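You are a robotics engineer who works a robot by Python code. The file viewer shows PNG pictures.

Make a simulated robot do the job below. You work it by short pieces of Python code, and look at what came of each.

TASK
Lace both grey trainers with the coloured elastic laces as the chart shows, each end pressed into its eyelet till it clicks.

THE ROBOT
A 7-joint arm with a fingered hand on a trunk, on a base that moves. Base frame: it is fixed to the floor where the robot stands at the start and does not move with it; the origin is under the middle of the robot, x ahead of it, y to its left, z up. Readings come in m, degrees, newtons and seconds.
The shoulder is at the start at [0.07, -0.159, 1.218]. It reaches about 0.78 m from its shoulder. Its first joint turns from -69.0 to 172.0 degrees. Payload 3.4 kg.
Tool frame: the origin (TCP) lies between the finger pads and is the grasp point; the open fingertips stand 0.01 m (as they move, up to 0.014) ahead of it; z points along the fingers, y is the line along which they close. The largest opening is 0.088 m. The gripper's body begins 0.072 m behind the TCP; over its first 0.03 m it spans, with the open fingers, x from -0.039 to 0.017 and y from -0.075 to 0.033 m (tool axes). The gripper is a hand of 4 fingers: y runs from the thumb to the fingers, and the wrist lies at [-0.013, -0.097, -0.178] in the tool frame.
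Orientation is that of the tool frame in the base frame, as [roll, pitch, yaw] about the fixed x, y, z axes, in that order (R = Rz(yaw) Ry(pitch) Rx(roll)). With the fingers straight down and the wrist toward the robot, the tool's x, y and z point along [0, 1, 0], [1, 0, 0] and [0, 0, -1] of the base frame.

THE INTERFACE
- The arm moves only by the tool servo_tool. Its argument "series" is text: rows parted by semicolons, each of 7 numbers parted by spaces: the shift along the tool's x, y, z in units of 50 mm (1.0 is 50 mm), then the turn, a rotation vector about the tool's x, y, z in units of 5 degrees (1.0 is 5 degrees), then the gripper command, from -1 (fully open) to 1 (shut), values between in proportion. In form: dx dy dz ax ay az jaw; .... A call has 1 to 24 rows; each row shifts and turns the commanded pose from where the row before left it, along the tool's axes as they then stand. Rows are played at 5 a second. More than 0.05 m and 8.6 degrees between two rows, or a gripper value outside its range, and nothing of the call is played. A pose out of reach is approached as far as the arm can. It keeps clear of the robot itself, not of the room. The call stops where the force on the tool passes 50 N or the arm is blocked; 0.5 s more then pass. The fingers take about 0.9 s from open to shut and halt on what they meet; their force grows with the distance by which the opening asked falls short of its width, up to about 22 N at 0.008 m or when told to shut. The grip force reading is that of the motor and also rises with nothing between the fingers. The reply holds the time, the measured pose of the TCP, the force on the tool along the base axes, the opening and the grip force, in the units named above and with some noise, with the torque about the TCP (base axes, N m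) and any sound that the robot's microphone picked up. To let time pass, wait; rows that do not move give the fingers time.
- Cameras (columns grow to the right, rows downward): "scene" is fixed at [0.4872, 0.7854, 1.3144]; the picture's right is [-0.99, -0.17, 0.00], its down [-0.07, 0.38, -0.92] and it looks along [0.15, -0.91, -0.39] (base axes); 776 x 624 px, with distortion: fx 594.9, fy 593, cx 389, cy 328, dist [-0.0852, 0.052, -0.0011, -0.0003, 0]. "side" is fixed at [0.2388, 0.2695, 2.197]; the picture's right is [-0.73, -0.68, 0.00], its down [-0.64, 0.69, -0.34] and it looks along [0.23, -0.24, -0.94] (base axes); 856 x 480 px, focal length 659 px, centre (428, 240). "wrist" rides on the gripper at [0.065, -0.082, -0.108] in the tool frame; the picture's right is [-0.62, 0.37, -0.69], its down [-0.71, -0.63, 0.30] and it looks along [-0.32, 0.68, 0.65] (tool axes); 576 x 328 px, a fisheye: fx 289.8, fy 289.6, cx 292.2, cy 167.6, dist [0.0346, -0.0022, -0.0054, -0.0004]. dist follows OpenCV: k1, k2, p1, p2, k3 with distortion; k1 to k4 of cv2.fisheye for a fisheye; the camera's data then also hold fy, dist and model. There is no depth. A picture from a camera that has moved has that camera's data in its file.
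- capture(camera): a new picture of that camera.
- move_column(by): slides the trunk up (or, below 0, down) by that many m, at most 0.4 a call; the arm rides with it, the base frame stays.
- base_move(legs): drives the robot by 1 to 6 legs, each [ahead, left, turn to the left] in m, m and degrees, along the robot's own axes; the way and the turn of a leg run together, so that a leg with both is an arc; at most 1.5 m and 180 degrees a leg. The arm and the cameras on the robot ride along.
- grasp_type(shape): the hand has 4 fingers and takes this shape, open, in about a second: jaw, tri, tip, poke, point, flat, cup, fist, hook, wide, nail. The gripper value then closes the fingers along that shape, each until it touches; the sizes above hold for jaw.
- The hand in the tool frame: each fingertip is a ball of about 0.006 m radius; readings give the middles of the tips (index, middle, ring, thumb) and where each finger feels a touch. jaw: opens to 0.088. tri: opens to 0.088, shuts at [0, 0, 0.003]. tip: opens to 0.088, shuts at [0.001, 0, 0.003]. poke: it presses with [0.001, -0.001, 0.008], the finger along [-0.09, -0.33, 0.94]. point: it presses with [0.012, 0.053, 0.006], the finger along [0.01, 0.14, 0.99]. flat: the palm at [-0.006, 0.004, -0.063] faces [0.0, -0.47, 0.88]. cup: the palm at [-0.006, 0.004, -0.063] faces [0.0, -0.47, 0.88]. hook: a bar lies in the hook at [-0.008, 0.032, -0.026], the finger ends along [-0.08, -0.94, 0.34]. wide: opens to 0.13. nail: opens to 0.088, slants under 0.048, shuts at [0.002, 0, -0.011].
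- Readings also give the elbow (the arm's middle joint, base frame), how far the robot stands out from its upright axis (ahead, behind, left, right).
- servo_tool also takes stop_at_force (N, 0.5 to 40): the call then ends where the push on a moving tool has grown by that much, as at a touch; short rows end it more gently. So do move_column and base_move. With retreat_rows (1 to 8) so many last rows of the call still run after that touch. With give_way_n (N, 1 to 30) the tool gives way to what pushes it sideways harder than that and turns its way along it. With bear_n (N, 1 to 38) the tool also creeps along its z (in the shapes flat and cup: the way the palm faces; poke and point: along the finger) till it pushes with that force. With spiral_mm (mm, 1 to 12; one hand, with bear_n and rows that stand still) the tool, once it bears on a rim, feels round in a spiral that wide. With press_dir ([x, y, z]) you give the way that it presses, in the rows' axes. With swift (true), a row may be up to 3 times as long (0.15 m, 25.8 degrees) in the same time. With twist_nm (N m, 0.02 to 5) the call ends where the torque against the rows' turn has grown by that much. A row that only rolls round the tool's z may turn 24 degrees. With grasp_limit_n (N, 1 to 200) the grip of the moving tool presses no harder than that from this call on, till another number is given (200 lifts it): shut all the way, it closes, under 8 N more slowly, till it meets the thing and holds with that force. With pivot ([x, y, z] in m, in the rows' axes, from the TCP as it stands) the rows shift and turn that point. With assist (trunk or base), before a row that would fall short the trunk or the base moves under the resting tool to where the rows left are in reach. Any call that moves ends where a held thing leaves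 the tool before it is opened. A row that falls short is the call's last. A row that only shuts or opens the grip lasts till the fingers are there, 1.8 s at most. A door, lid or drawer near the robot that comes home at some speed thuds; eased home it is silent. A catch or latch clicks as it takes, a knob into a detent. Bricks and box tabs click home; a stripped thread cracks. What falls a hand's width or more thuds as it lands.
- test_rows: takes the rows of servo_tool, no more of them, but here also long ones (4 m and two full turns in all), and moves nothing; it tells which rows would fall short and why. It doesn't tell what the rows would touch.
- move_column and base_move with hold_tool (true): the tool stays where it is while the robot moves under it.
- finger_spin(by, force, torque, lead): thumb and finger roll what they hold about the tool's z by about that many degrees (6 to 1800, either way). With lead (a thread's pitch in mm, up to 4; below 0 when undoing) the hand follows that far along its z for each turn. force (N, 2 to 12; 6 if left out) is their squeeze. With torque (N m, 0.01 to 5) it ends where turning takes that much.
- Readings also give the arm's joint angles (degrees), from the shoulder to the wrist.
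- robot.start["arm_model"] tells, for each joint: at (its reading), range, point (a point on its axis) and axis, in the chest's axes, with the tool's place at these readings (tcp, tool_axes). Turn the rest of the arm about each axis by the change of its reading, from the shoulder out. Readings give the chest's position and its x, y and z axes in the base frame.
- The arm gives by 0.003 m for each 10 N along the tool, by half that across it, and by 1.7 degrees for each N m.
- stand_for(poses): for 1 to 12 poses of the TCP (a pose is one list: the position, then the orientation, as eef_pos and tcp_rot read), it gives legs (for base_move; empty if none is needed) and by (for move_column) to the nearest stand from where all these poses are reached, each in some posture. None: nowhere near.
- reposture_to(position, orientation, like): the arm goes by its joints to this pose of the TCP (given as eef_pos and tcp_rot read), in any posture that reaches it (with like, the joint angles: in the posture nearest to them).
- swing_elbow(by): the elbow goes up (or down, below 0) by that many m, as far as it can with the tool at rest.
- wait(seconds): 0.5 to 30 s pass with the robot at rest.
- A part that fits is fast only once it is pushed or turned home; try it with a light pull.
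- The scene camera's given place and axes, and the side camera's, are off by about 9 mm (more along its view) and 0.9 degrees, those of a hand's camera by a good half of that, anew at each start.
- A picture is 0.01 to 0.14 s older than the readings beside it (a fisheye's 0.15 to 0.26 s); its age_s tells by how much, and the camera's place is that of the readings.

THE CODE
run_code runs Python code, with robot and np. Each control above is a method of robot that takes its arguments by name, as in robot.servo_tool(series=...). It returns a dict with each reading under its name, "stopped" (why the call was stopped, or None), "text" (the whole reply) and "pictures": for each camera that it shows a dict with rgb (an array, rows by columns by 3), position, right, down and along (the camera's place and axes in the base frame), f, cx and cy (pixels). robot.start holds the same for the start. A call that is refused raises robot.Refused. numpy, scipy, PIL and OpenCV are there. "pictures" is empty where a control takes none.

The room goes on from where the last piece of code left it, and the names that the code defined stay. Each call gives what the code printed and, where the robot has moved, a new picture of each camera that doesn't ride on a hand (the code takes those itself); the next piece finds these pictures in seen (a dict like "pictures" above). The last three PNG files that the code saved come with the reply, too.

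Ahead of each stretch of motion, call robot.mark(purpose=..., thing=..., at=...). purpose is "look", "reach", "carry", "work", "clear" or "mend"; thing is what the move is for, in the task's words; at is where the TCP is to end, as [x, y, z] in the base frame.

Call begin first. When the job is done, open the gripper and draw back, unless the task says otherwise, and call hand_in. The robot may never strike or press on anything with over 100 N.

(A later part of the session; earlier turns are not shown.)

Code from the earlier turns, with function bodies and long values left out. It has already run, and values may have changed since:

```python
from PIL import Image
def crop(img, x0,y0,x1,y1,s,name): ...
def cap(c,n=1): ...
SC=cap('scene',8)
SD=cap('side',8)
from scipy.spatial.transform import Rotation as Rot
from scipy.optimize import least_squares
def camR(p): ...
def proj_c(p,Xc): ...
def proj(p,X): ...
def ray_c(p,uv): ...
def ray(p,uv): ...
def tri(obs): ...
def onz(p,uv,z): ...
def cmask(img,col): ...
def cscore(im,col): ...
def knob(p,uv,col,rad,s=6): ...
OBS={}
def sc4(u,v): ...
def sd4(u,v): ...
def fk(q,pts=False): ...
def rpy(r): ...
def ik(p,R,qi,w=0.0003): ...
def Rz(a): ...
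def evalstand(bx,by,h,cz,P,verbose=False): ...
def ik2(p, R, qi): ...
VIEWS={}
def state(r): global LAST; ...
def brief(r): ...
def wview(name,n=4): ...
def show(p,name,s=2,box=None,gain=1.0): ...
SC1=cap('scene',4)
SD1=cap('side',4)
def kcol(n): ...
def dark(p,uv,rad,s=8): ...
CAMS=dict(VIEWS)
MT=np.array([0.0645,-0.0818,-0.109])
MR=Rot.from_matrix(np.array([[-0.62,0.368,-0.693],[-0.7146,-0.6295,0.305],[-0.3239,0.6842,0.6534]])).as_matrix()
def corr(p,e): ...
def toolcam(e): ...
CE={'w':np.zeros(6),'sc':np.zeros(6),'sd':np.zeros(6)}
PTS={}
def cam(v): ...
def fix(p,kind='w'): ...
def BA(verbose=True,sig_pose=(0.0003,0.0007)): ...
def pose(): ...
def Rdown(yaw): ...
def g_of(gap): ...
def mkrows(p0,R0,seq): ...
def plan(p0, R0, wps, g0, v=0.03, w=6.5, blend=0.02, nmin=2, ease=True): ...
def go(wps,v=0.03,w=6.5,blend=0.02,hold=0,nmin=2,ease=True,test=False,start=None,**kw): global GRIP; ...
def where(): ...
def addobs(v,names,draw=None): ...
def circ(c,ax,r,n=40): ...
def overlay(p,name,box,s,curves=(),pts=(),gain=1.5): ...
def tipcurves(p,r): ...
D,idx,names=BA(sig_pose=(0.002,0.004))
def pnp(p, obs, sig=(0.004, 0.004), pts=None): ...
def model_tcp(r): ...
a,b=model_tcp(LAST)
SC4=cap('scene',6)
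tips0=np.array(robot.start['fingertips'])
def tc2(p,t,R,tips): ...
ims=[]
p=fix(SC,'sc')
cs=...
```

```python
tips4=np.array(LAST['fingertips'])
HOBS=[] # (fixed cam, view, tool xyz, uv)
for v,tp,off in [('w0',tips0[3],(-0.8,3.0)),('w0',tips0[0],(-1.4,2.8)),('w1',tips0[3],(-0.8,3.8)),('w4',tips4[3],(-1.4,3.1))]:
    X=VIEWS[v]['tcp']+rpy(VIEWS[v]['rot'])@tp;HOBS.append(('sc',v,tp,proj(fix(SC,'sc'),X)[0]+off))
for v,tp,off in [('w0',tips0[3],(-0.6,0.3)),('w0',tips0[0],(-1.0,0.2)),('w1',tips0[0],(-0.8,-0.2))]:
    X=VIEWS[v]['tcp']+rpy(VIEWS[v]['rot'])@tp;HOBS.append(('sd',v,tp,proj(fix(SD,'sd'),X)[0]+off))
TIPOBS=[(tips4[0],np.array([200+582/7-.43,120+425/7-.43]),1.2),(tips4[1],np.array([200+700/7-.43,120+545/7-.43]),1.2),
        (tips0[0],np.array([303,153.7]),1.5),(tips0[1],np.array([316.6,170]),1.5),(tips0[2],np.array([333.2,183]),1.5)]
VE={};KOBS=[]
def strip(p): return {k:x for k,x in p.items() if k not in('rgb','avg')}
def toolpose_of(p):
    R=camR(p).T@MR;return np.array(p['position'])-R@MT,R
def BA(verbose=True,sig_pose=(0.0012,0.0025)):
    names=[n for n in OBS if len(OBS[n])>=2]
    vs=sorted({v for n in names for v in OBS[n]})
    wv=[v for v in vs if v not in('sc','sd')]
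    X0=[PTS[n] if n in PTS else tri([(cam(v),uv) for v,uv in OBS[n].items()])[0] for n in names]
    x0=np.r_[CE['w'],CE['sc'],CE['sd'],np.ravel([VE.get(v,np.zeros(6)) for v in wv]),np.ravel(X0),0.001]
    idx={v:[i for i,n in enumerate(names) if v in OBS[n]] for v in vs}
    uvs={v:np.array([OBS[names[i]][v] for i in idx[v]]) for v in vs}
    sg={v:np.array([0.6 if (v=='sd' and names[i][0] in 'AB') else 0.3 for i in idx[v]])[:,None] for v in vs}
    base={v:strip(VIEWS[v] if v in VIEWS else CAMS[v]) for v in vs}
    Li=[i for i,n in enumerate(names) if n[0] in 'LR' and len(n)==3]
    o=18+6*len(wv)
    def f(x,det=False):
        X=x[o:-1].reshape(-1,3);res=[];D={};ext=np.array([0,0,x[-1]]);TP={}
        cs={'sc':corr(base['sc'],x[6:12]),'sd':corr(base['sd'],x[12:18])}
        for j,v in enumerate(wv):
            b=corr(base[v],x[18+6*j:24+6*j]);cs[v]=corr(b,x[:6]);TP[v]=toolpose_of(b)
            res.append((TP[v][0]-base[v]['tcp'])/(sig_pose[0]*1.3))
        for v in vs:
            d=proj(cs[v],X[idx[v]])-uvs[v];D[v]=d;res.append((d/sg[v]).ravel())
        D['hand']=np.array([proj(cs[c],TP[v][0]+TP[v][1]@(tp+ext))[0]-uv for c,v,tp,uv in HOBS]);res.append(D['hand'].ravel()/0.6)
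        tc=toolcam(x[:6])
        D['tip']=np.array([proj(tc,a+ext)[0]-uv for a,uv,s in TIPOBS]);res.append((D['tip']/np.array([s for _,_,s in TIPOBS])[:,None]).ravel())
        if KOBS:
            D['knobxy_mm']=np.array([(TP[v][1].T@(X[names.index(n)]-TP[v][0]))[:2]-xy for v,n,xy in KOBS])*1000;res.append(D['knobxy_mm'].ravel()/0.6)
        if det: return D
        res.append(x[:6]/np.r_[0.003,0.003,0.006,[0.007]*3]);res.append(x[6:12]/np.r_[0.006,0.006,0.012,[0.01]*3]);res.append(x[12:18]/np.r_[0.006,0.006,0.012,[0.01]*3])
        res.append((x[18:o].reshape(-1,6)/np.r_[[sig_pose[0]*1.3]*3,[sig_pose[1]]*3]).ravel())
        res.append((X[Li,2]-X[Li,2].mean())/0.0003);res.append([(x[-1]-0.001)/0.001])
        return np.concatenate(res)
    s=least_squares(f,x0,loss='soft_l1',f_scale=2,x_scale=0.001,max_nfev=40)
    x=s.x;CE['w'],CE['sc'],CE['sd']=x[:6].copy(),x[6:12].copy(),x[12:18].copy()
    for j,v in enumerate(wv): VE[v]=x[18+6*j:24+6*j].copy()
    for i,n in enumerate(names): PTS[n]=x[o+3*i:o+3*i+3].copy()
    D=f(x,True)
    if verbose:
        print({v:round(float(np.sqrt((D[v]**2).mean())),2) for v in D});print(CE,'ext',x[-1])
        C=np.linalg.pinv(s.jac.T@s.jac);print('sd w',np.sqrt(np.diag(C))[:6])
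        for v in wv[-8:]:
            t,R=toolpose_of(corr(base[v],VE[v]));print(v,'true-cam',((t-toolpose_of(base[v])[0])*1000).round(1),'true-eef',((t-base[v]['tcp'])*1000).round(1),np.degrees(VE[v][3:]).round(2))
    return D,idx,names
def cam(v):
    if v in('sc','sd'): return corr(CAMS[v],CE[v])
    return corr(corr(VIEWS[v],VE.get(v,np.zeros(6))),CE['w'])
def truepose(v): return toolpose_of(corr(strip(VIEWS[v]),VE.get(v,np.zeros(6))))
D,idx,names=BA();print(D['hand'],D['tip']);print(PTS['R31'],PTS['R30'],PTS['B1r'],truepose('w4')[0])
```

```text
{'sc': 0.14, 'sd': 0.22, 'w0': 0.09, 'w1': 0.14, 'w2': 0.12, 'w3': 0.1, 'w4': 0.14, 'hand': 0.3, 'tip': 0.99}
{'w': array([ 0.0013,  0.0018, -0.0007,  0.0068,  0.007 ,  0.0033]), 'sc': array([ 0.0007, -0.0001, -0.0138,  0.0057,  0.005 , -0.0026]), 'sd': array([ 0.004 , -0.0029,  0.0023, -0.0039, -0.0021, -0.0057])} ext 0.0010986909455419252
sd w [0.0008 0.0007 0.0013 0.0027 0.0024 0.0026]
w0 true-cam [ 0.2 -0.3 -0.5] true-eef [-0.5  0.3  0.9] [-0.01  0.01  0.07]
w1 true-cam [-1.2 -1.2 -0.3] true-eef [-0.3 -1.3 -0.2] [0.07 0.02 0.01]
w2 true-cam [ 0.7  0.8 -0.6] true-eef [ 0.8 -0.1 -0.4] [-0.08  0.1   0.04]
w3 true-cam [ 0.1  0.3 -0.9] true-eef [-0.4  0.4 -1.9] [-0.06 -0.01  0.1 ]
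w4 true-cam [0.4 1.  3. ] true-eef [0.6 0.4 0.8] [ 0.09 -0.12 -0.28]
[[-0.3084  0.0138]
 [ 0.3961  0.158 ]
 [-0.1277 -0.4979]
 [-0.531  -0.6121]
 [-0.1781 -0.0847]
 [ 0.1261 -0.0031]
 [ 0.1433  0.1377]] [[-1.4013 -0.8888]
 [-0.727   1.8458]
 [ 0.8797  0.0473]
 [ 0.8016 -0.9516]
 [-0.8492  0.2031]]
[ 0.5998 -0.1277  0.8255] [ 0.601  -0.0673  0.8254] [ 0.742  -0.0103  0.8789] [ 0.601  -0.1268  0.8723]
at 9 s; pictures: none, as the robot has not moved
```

```python
def eyecrop(v,ns,s,pad=10,ax=None,gain=1.5,r=0.005):
    p=cam(v);U=proj(p,np.array([PTS[n] for n in ns]))
    box=(U[:,0].min()-pad,U[:,1].min()-pad,U[:,0].max()+pad,U[:,1].max()+pad)
    a=overlay(p,None,box,s,gain=gain)
    cs=[]
    for n in ns:
        A=np.array([0,0,1.]) if ax is None else ax[n]
        cs+=[circ(PTS[n],A,r),np.array([PTS[n],PTS[n]+0.01*A])]
    b=overlay(p,None,box,s,cs,gain=gain)
    return a,b
Br=[f'B{i}r' for i in range(1,6)];Bl=[f'B{i}l' for i in range(1,6)];Al=[f'A{i}l' for i in range(1,6)];Ar=[f'A{i}r' for i in range(1,6)]
Image.fromarray(np.vstack(eyecrop('w3',Br+Bl,11))).save('a.png')
Image.fromarray(np.hstack(eyecrop('w4',Br,11))).save('b.png')
Image.fromarray(np.vstack(eyecrop('sc',Al+Ar,12))).save('c.png')
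```

```text
at 9 s; pictures: a.png, b.png, c.png
```

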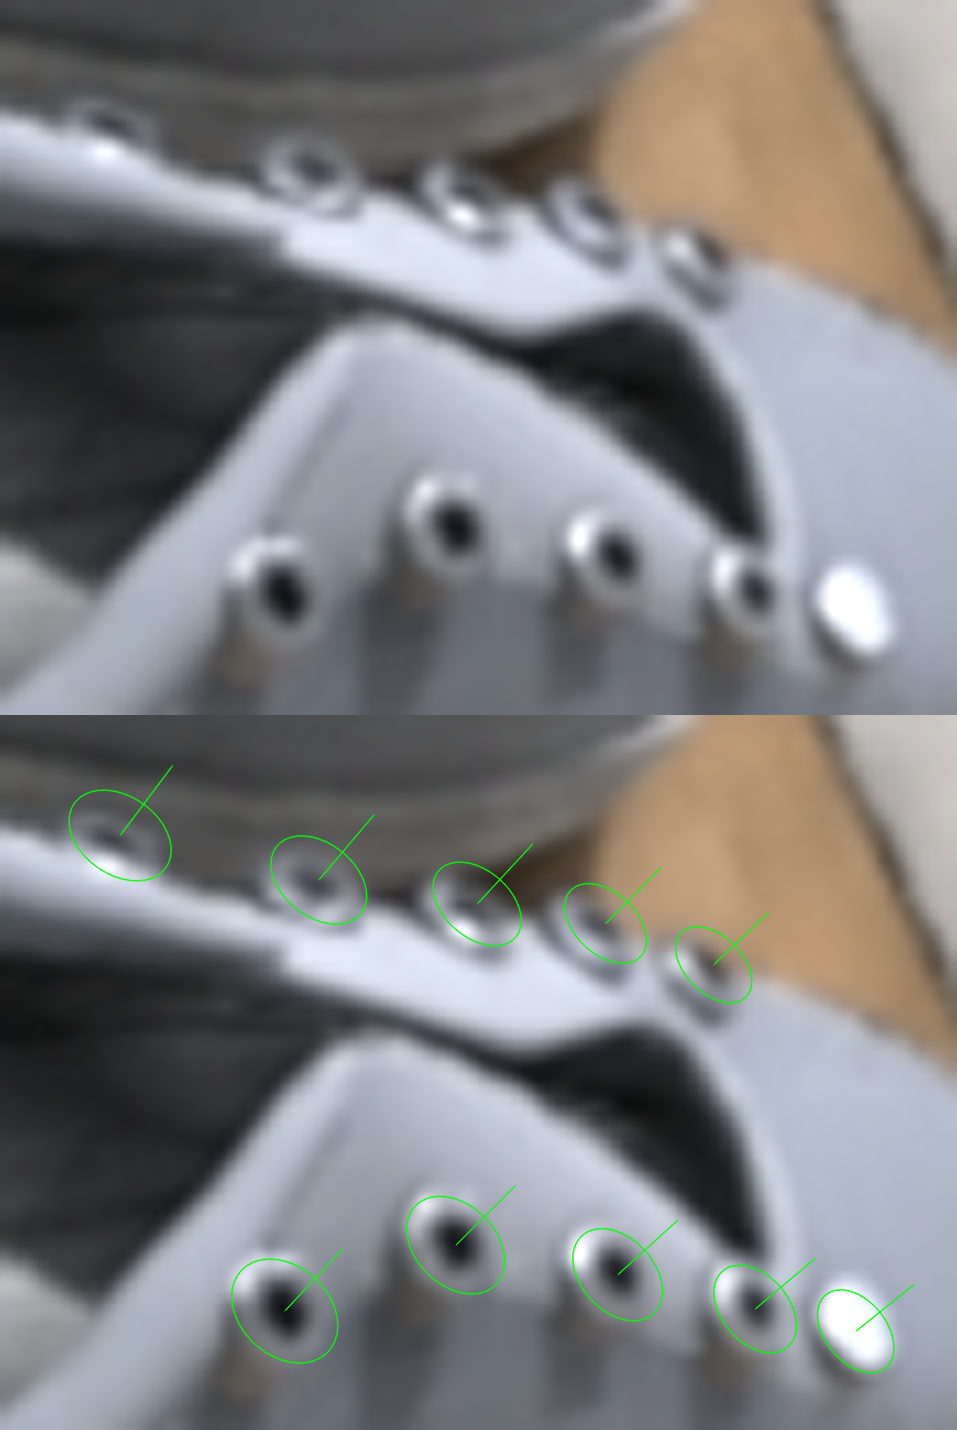

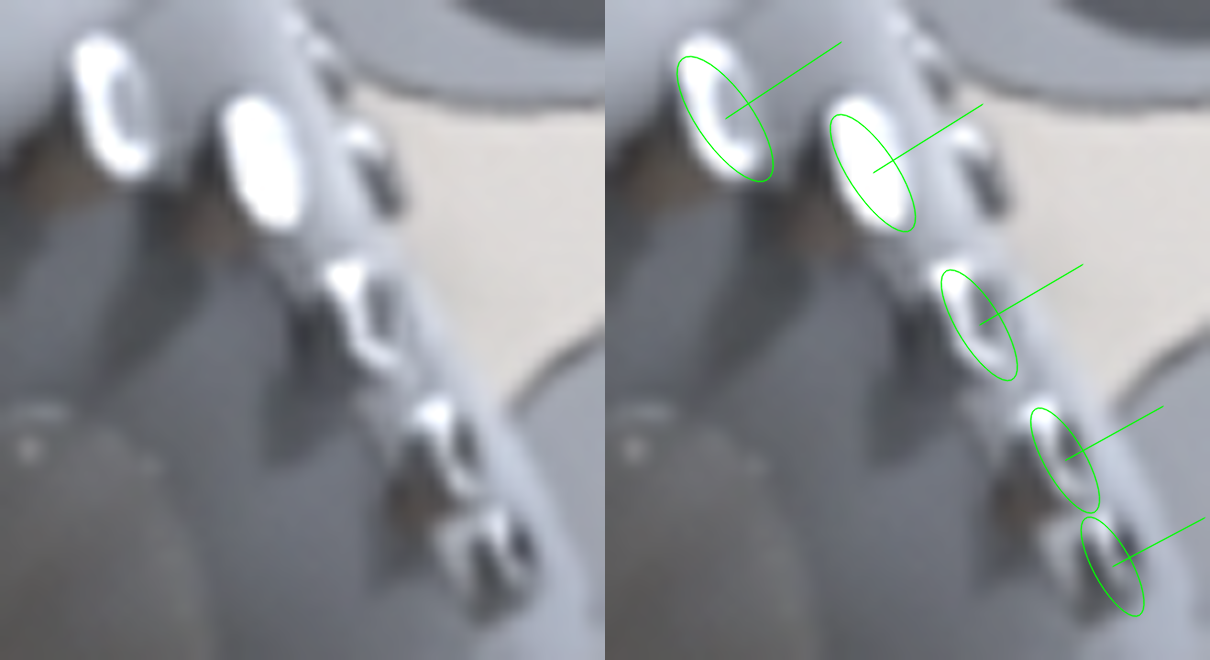

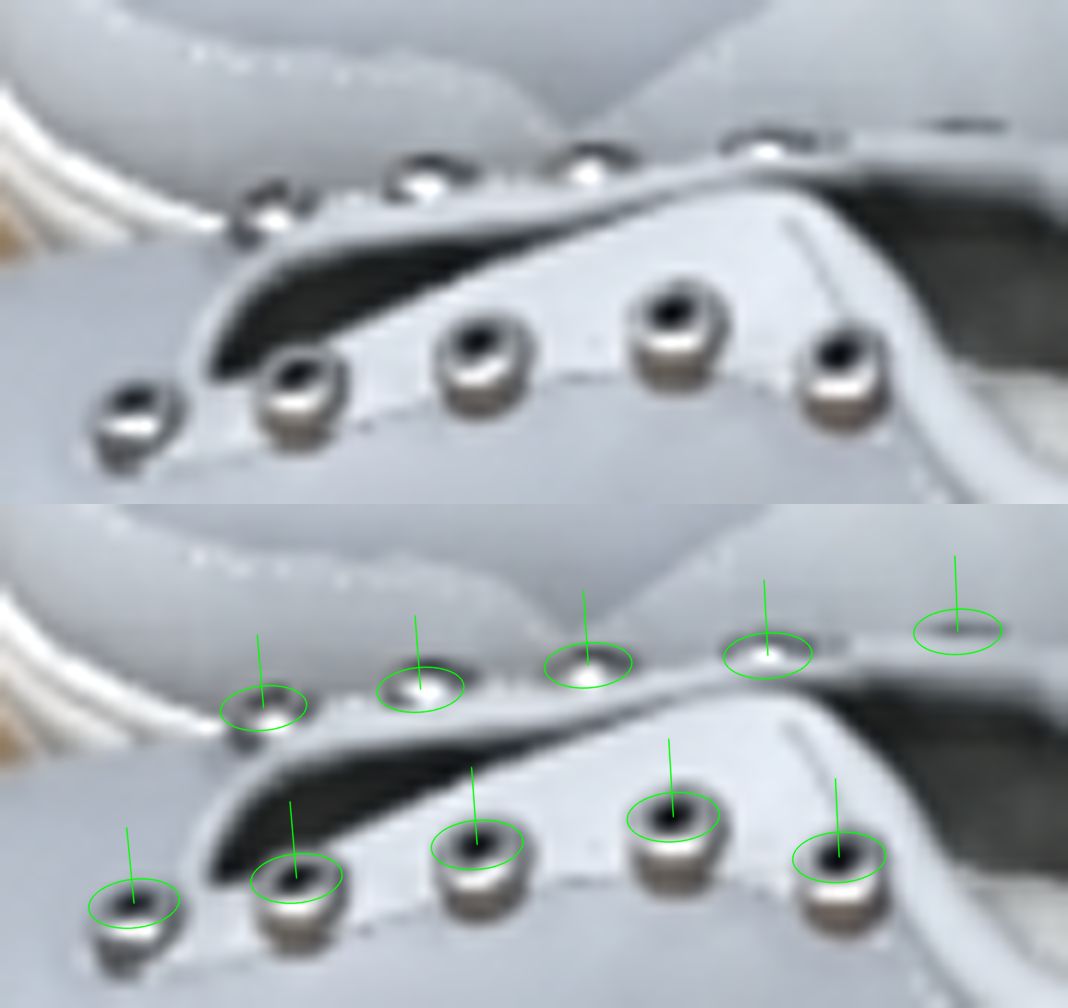

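```python
def grasp_tcp(K,R,up=0.0015): return K-R@np.array([0,0.0013,0.0035+up])
t,R=truepose('w4');Rg=Rdown(98);T=grasp_tcp(PTS['R31'],Rg)
robot.mark(purpose='reach',thing='yellow lace',at=T.tolist())
r=go([(T+[0,0,0.015],Rg,g_of(0.026)),(T,Rg,g_of(0.026))],v=0.012,start=(t,R),blend=0.006);brief(r);print(r['fingertips']);where();print(T)
p=wview('w5');show(p,'a.png',2,gain=1.3)
p=cam('w5');cs=tipcurves(p,LAST)
for n in ['R31','R30']: cs+= [circ(PTS[n]+[0,0,0.005],[0,0,1],0.006),circ(PTS[n]-[0,0,0.005],[0,0,1],0.006)]
overlay(p,'b.png',(160,100,340,270),6,cs)
```

```text
{'stopped': None, 'clock': 11.4, 'eef_pos': [0.5972, -0.1272, 0.8323], 'tcp_rot': [179.9, 0.4, 98.4], 'wrist_force': [-0.1, -0.6, 6.1], 'finger_gap': 0.0256, 'finger_force': 0.0, 'joint angles': [127.7, 14.2, -41.3, 116.9, -68.3, 50.3, 35.0]}
   >> touch: [-, -, -, [0.0031, -0.0235, 0.0101]] | joints allow a turn about the tool's z of: [110.0, -300.0]
[[0.0066, 0.0195, 0.0026], [-0.0062, 0.02, 0.0028], [-0.0214, -0.0058, -0.0473], [-0.0006, -0.0196, 0.0037]]
pose [ 0.5969 -0.1291  0.8317] [179.95   0.35  98.34]
[ 0.5985 -0.1279  0.8305]
at 11 s; pictures: scene, side, a.png, b.png
```

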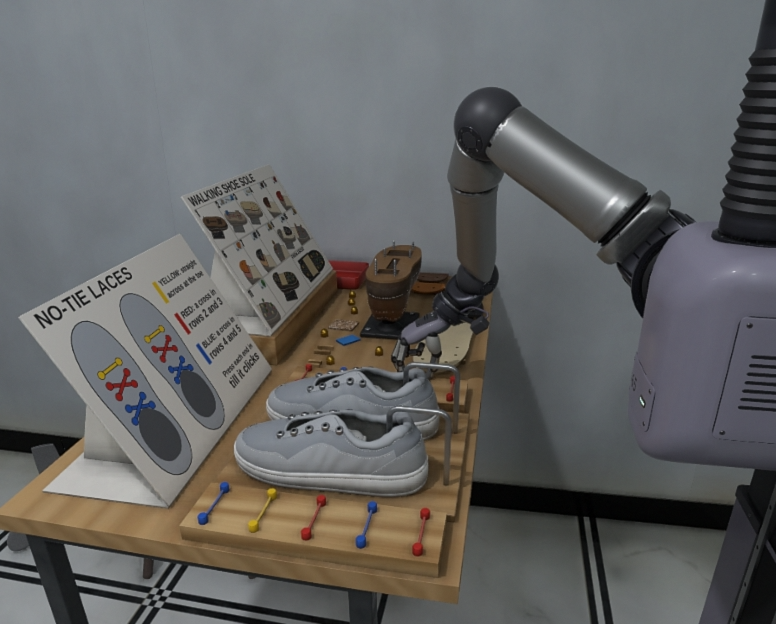

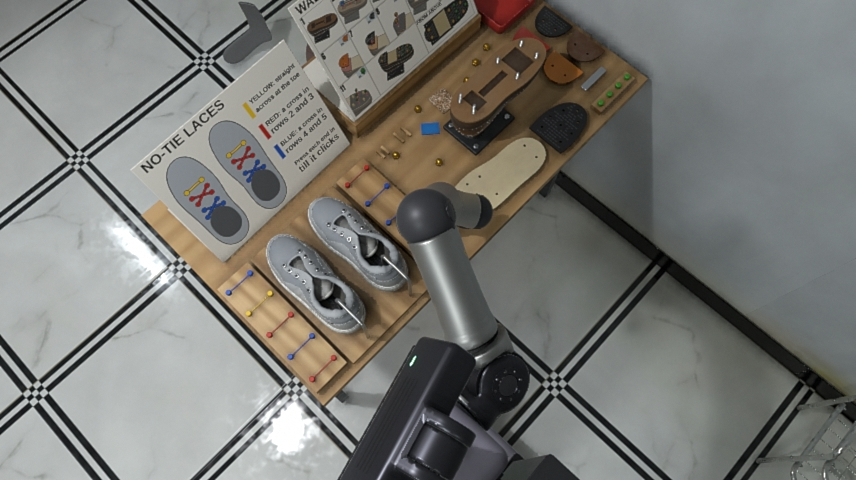

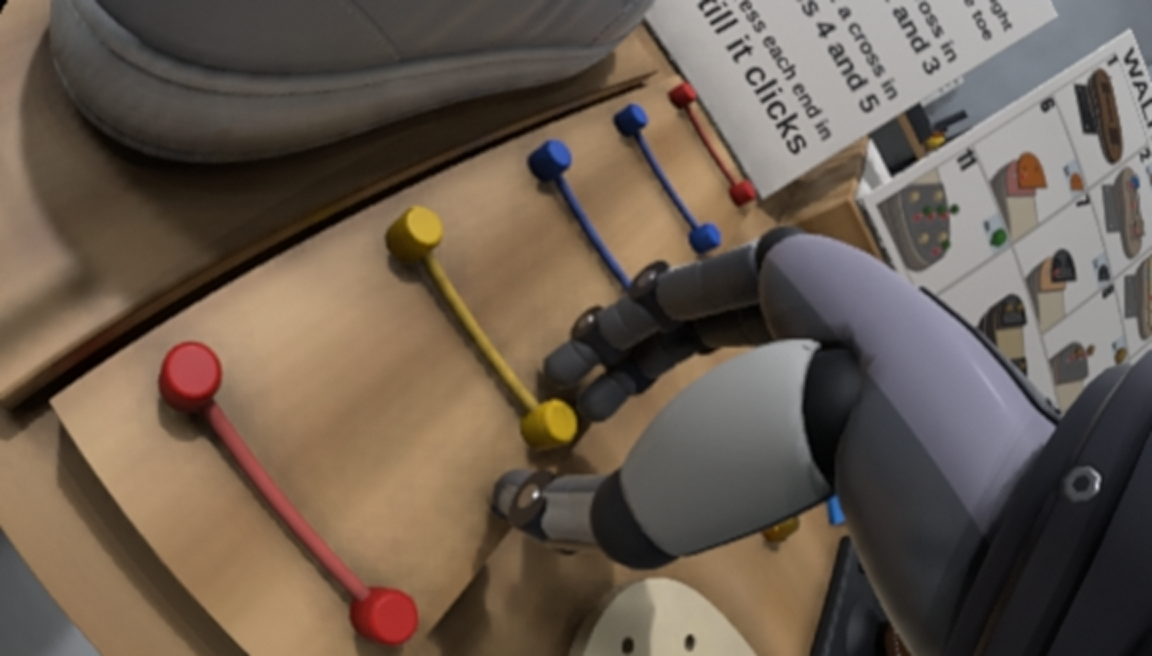

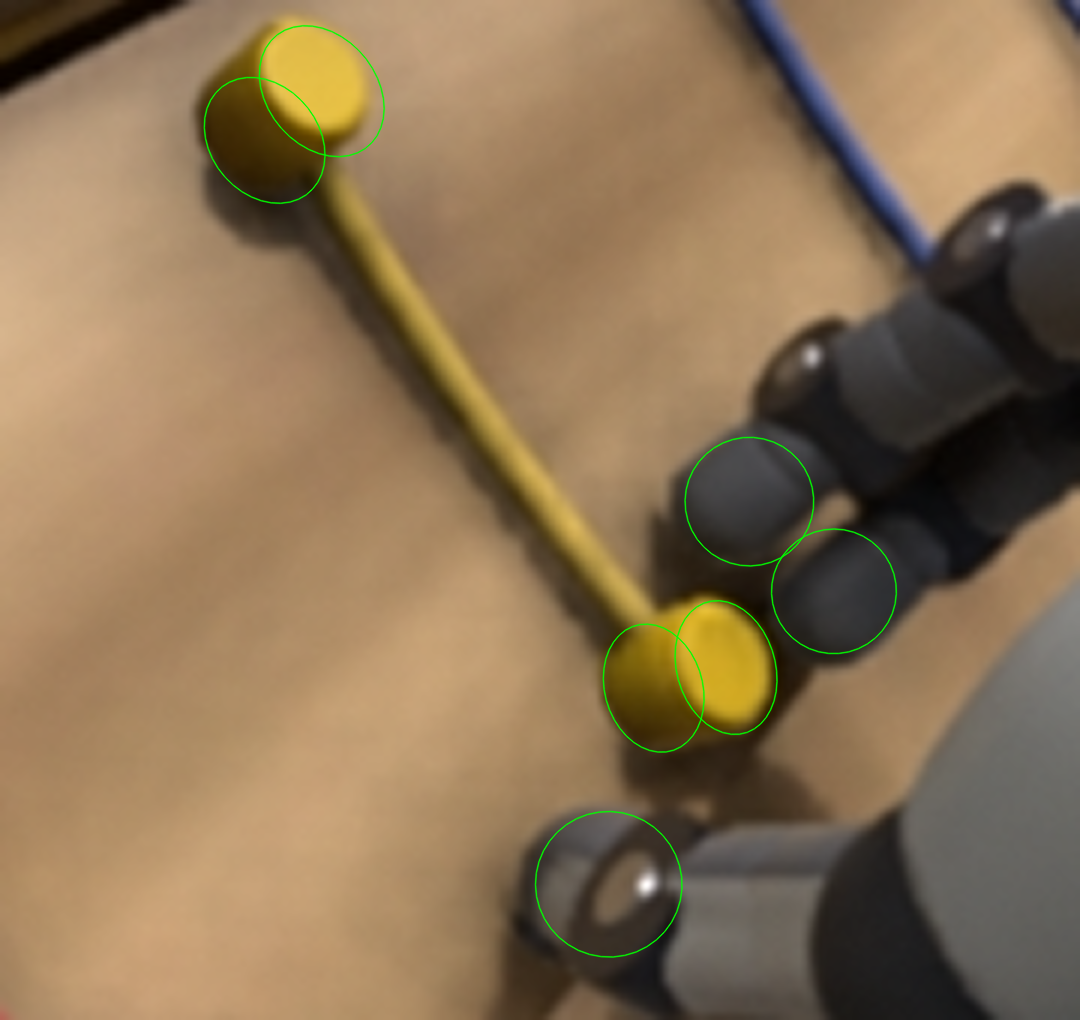

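```python
addobs('w5',['R00','R01','R10','R11','R20','R30','R31','R40','R41'])
tips5=np.array(LAST['fingertips'])
TIPOBS+=[(tips5[0],np.array([160+738/6-.42,100+503/6-.42]),1.2),(tips5[1],np.array([160+830/6-.42,100+600/6-.42]),1.2)]
D,idx,names=BA();print(D['tip'])
t,R=truepose('w5');print(t,PTS['R31'],R.T@(PTS['R31']-t))
r=go([(t+[0,0,0.0028],R,g_of(0.02))],start=(t,R),nmin=1);brief(r)
r=go([(t+[0,0,0.0028],R,1.0)],start=(t+[0,0,0.0028],R),nmin=1,grasp_limit_n=12);GRIP=1.0;brief(r);print(r['fingertips']);where()
p=wview('w6');p=cam('w6');cs=tipcurves(p,LAST)
overlay(p,'b.png',(160,100,340,270),6)
```

```text
R00 [-0.1 -0.7]; R01 [ 0.1 -0.4]; R10 [-0.1 -1. ]; R11 [ 0.2 -0.4]; R20 [-0.6 -1.2]; R30 [-1.6 -1.5]; R31 [ 0.7 -1.3]; R40 [-3.4 -1.8]; R41 [-2.2  1.3]; 
{'sc': 0.14, 'sd': 0.22, 'w0': 0.1, 'w1': 0.14, 'w2': 0.12, 'w3': 0.1, 'w4': 0.25, 'w5': 0.21, 'hand': 0.33, 'tip': 0.92}
{'w': array([ 0.0015,  0.002 , -0.0003,  0.0055,  0.008 ,  0.0022]), 'sc': array([ 0.0007, -0.0008, -0.0139,  0.0064,  0.0051, -0.0028]), 'sd': array([ 0.0047, -0.0038,  0.0025, -0.0031, -0.0014, -0.0059])} ext 0.0011301943650093272
sd w [0.0008 0.0006 0.0013 0.0026 0.002  0.0025]
w0 true-cam [ 0.2 -0.2 -0.7] true-eef [-0.5  0.5  0.7] [0.02 0.03 0.08]
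w1 true-cam [-1.4 -1.2 -0.3] true-eef [-0.5 -1.3 -0.2] [0.12 0.04 0.02]
w2 true-cam [ 0.5  1.1 -0.5] true-eef [ 0.6  0.1 -0.3] [-0.04  0.12  0.04]
w3 true-cam [-0.1  0.6 -0.4] true-eef [-0.5  0.7 -1.4] [-0.05 -0.01  0.09]
w4 true-cam [0.1 1.6 3.8] true-eef [0.4 0.9 1.6] [ 0.09 -0.12 -0.25]
w5 true-cam [ 0.9 -0.3 -0.7] true-eef [ 0.6 -2.1 -1.3] [-0.16 -0.04 -0.03]
[[-1.4317 -0.748 ]
 [-0.6813  2.0281]
 [ 0.9094  0.1264]
 [ 0.8893 -0.8436]
 [-0.7042  0.3325]
 [ 0.4831  0.3499]
 [-0.723  -0.9192]]
[ 0.5978 -0.1293  0.831 ] [ 0.5999 -0.127   0.8264] [0.002  0.0024 0.0046]
{'stopped': None, 'clock': 12.1, 'eef_pos': [0.5973, -0.1271, 0.8322], 'tcp_rot': [180.0, 0.2, 98.4], 'wrist_force': [-0.9, 0.0, 0.4], 'finger_gap': 0.0187, 'finger_force': 3.3, 'joint angles': [127.9, 14.2, -41.4, 117.0, -68.5, 50.3, 35.1]}
   >> touch: [[0.0054, 0.0103, 0.0015], [-0.0031, 0.0093, 0.0013], -, [0.0006, -0.0004, 0.0004]] | joints allow a turn about the tool's z of: [110.0, -300.0]
{'stopped': None, 'clock': 12.9, 'eef_pos': [0.5974, -0.1271, 0.8324], 'tcp_rot': [179.9, 0.2, 98.4], 'wrist_force': [-0.1, 0.1, -0.3], 'finger_gap': 0.0148, 'finger_force': 10.7, 'joint angles': [127.9, 14.2, -41.4, 117.0, -68.5, 50.4, 35.0]}
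   >> mean force: [0.16, 0.35, 0.24] | touch: [[0.0057, 0.0088, 0.0019], [-0.0039, 0.0076, 0.0007], -, [0.0012, -0.002, 0.0013]] | joints allow a turn about the tool's z of: [110.0, -300.0]
[[0.0066, 0.0129, 0.0019], [-0.0071, 0.0113, 0.0011], [-0.0214, -0.004, -0.0541], [0.0012, -0.0071, 0.0012]]
pose [ 0.5972 -0.1287  0.8311] [179.9    0.28  98.39]
at 13 s; pictures: scene, side, b.png
```

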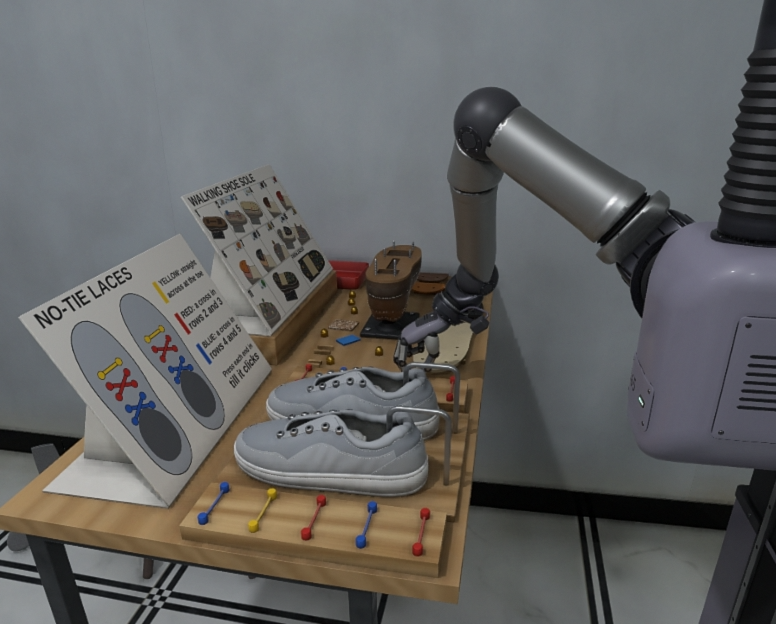

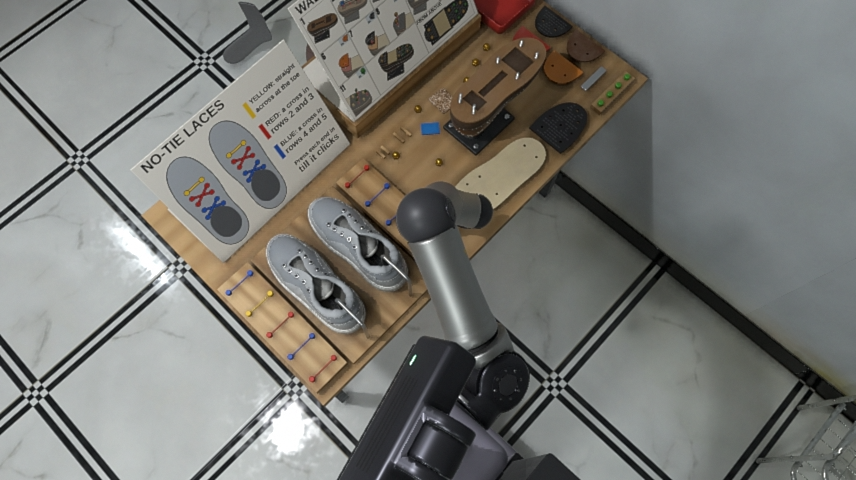

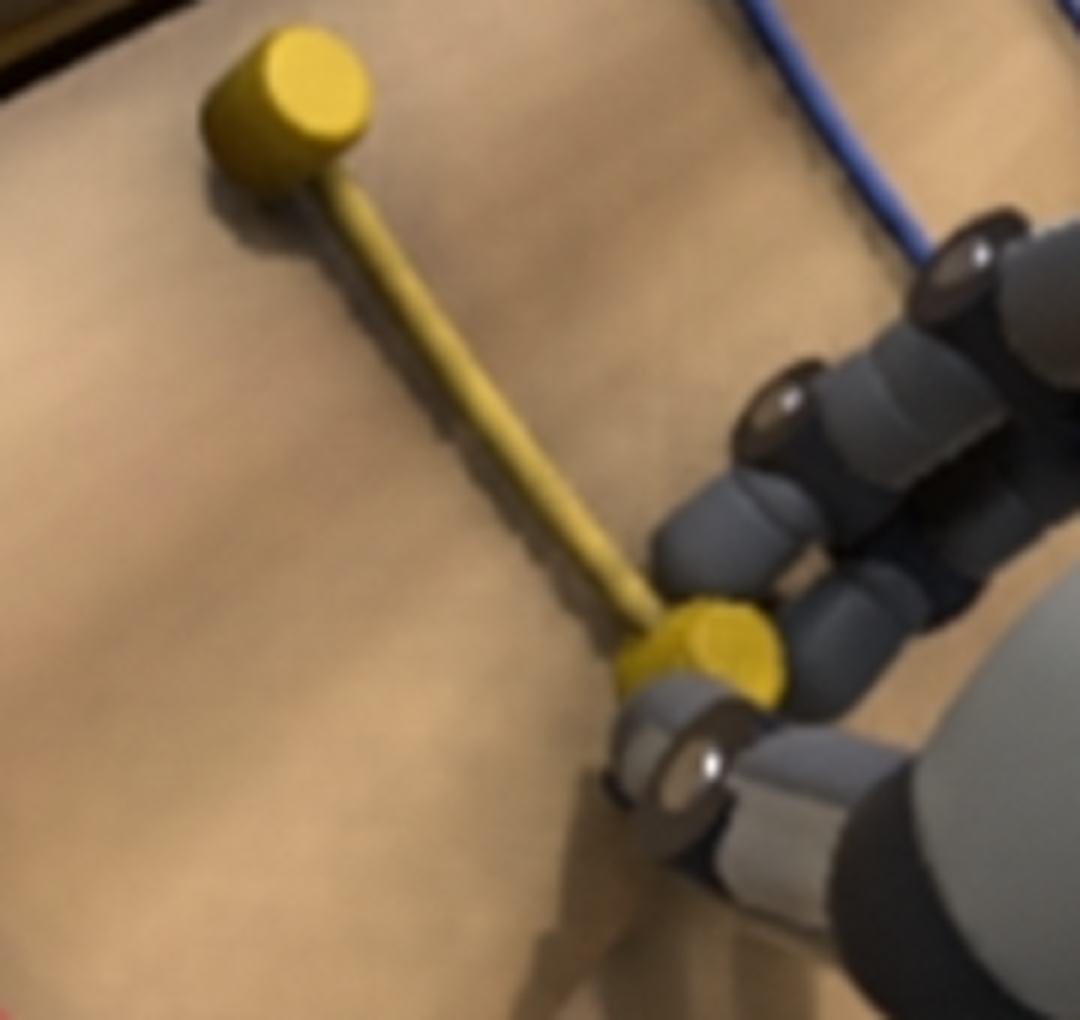

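```python
robot.mark(purpose='carry',thing='yellow lace',at=[0.742,-0.010,0.90])
t,R=pose()
r=go([(t+[0,0,0.025],R,None)],v=0.008,start=(t,R));brief(r);print(r['fingertips']);where()
p=wview('w7');show(p,'a.png',2,gain=1.3);overlay(p,'b.png',(140,90,340,270),6)
```

```text
{'stopped': None, 'clock': 14.1, 'eef_pos': [0.596, -0.1297, 0.8572], 'tcp_rot': [179.9, 0.2, 98.4], 'wrist_force': [0.9, 0.3, 0.0], 'finger_gap': 0.01, 'finger_force': 12.5, 'joint angles': [131.9, 11.9, -43.8, 118.6, -72.4, 50.2, 38.8]}
   >> touch: [[0.0056, 0.0088, 0.0018], [-0.0046, 0.0071, 0.0026], -, [0.0009, -0.002, 0.001]] | joints allow a turn about the tool's z of: [250.0, -300.0]
[[0.0077, 0.0111, 0.0031], [-0.008, 0.0097, 0.0016], [-0.0213, -0.0024, -0.0552], [0.0006, -0.006, 0.0005]]
pose [ 0.596  -0.1302  0.8568] [179.98   0.34  98.43]
at 14 s; pictures: scene, side, a.png, b.png
```

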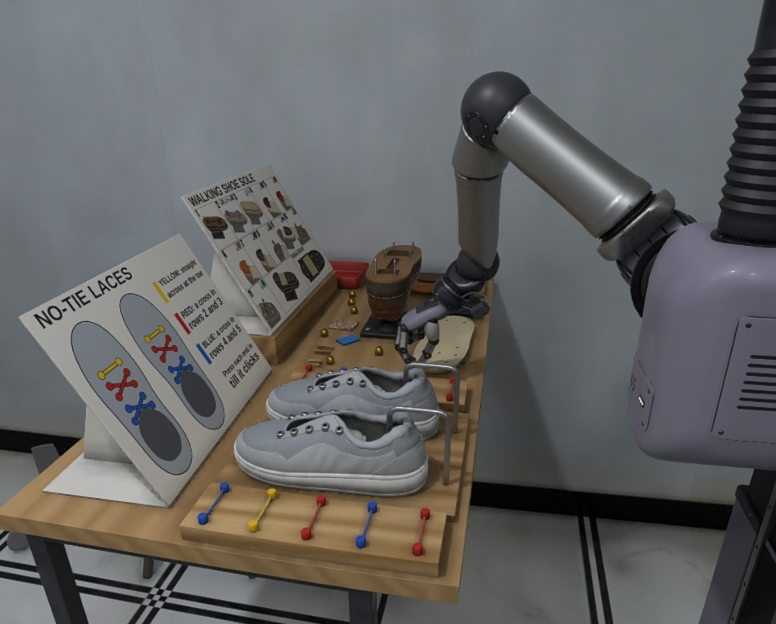

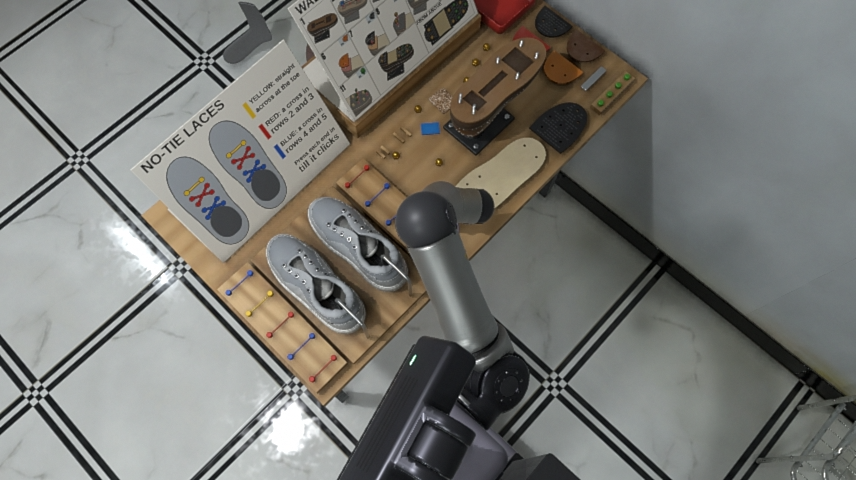

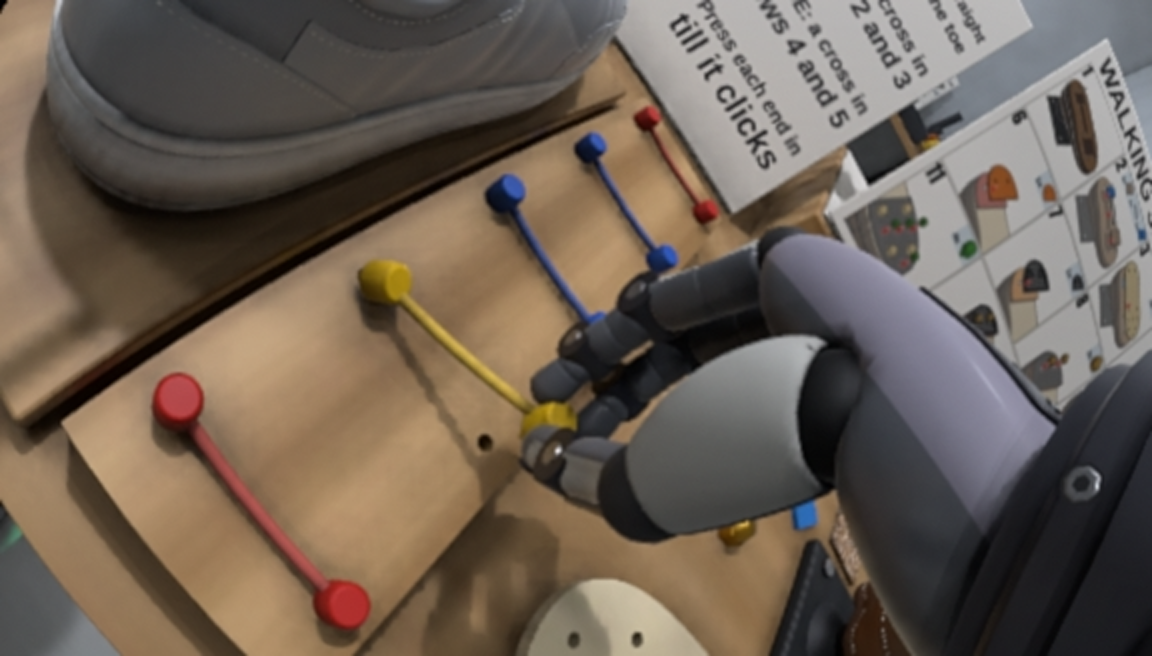

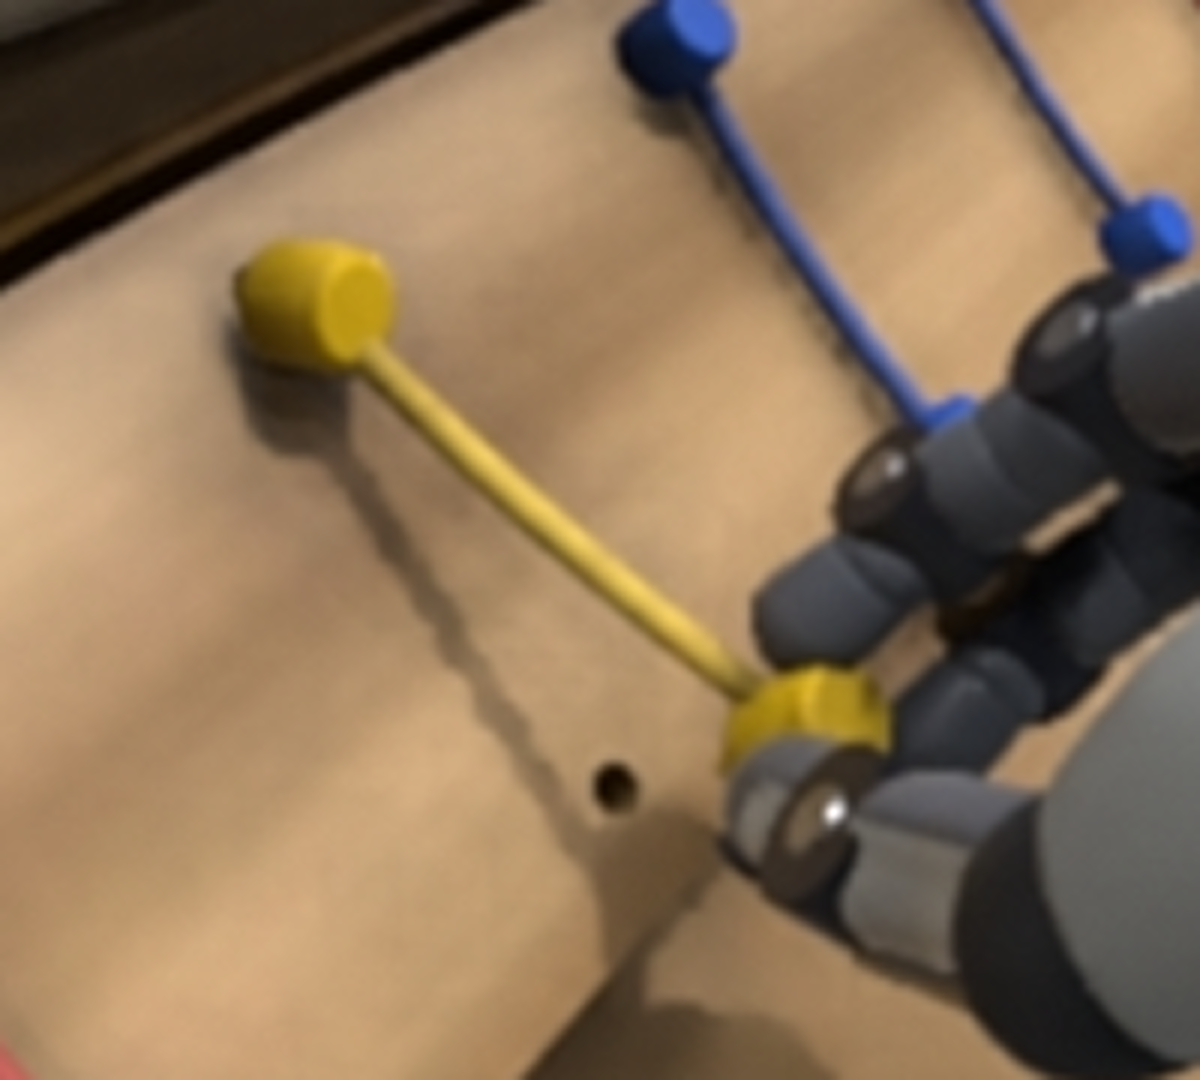

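```python
t,R=pose()
r=go([(t+[0,0.018,0.022],R,None),(t+[0.005,0.03,0.06],R,None)],v=0.012,start=(t,R),grasp_limit_n=8);brief(r);print(r['fingertips']);where()
p=wview('w8');show(p,'a.png',2,gain=1.3);overlay(p,'b.png',(140,110,340,290),6)
S=cap('scene',4);overlay(S,'c.png',(350,290,470,400),8)
```

```text
{'stopped': None, 'clock': 16.2, 'eef_pos': [0.6028, -0.0995, 0.9174], 'tcp_rot': [179.9, 0.2, 98.4], 'wrist_force': [-0.6, -0.7, -0.4], 'finger_gap': 0.0074, 'finger_force': 8.1, 'joint angles': [142.1, 1.8, -45.2, 124.9, -79.3, 48.4, 49.2]}
   >> touch: [[0.0041, 0.0083, 0.0026], [-0.0048, 0.0071, 0.0041], -, [0.0006, -0.0023, 0.0025]] | joints allow a turn about the tool's z of: [80.0, -200.0]
[[0.0069, 0.0112, 0.0032], [-0.008, 0.0097, 0.0016], [-0.0213, -0.0024, -0.0552], [-0.0005, -0.006, 0.002]]
pose [ 0.6022 -0.1002  0.9168] [179.99   0.32  98.41]
at 18 s; pictures: scene, side, a.png, b.png, c.png
```

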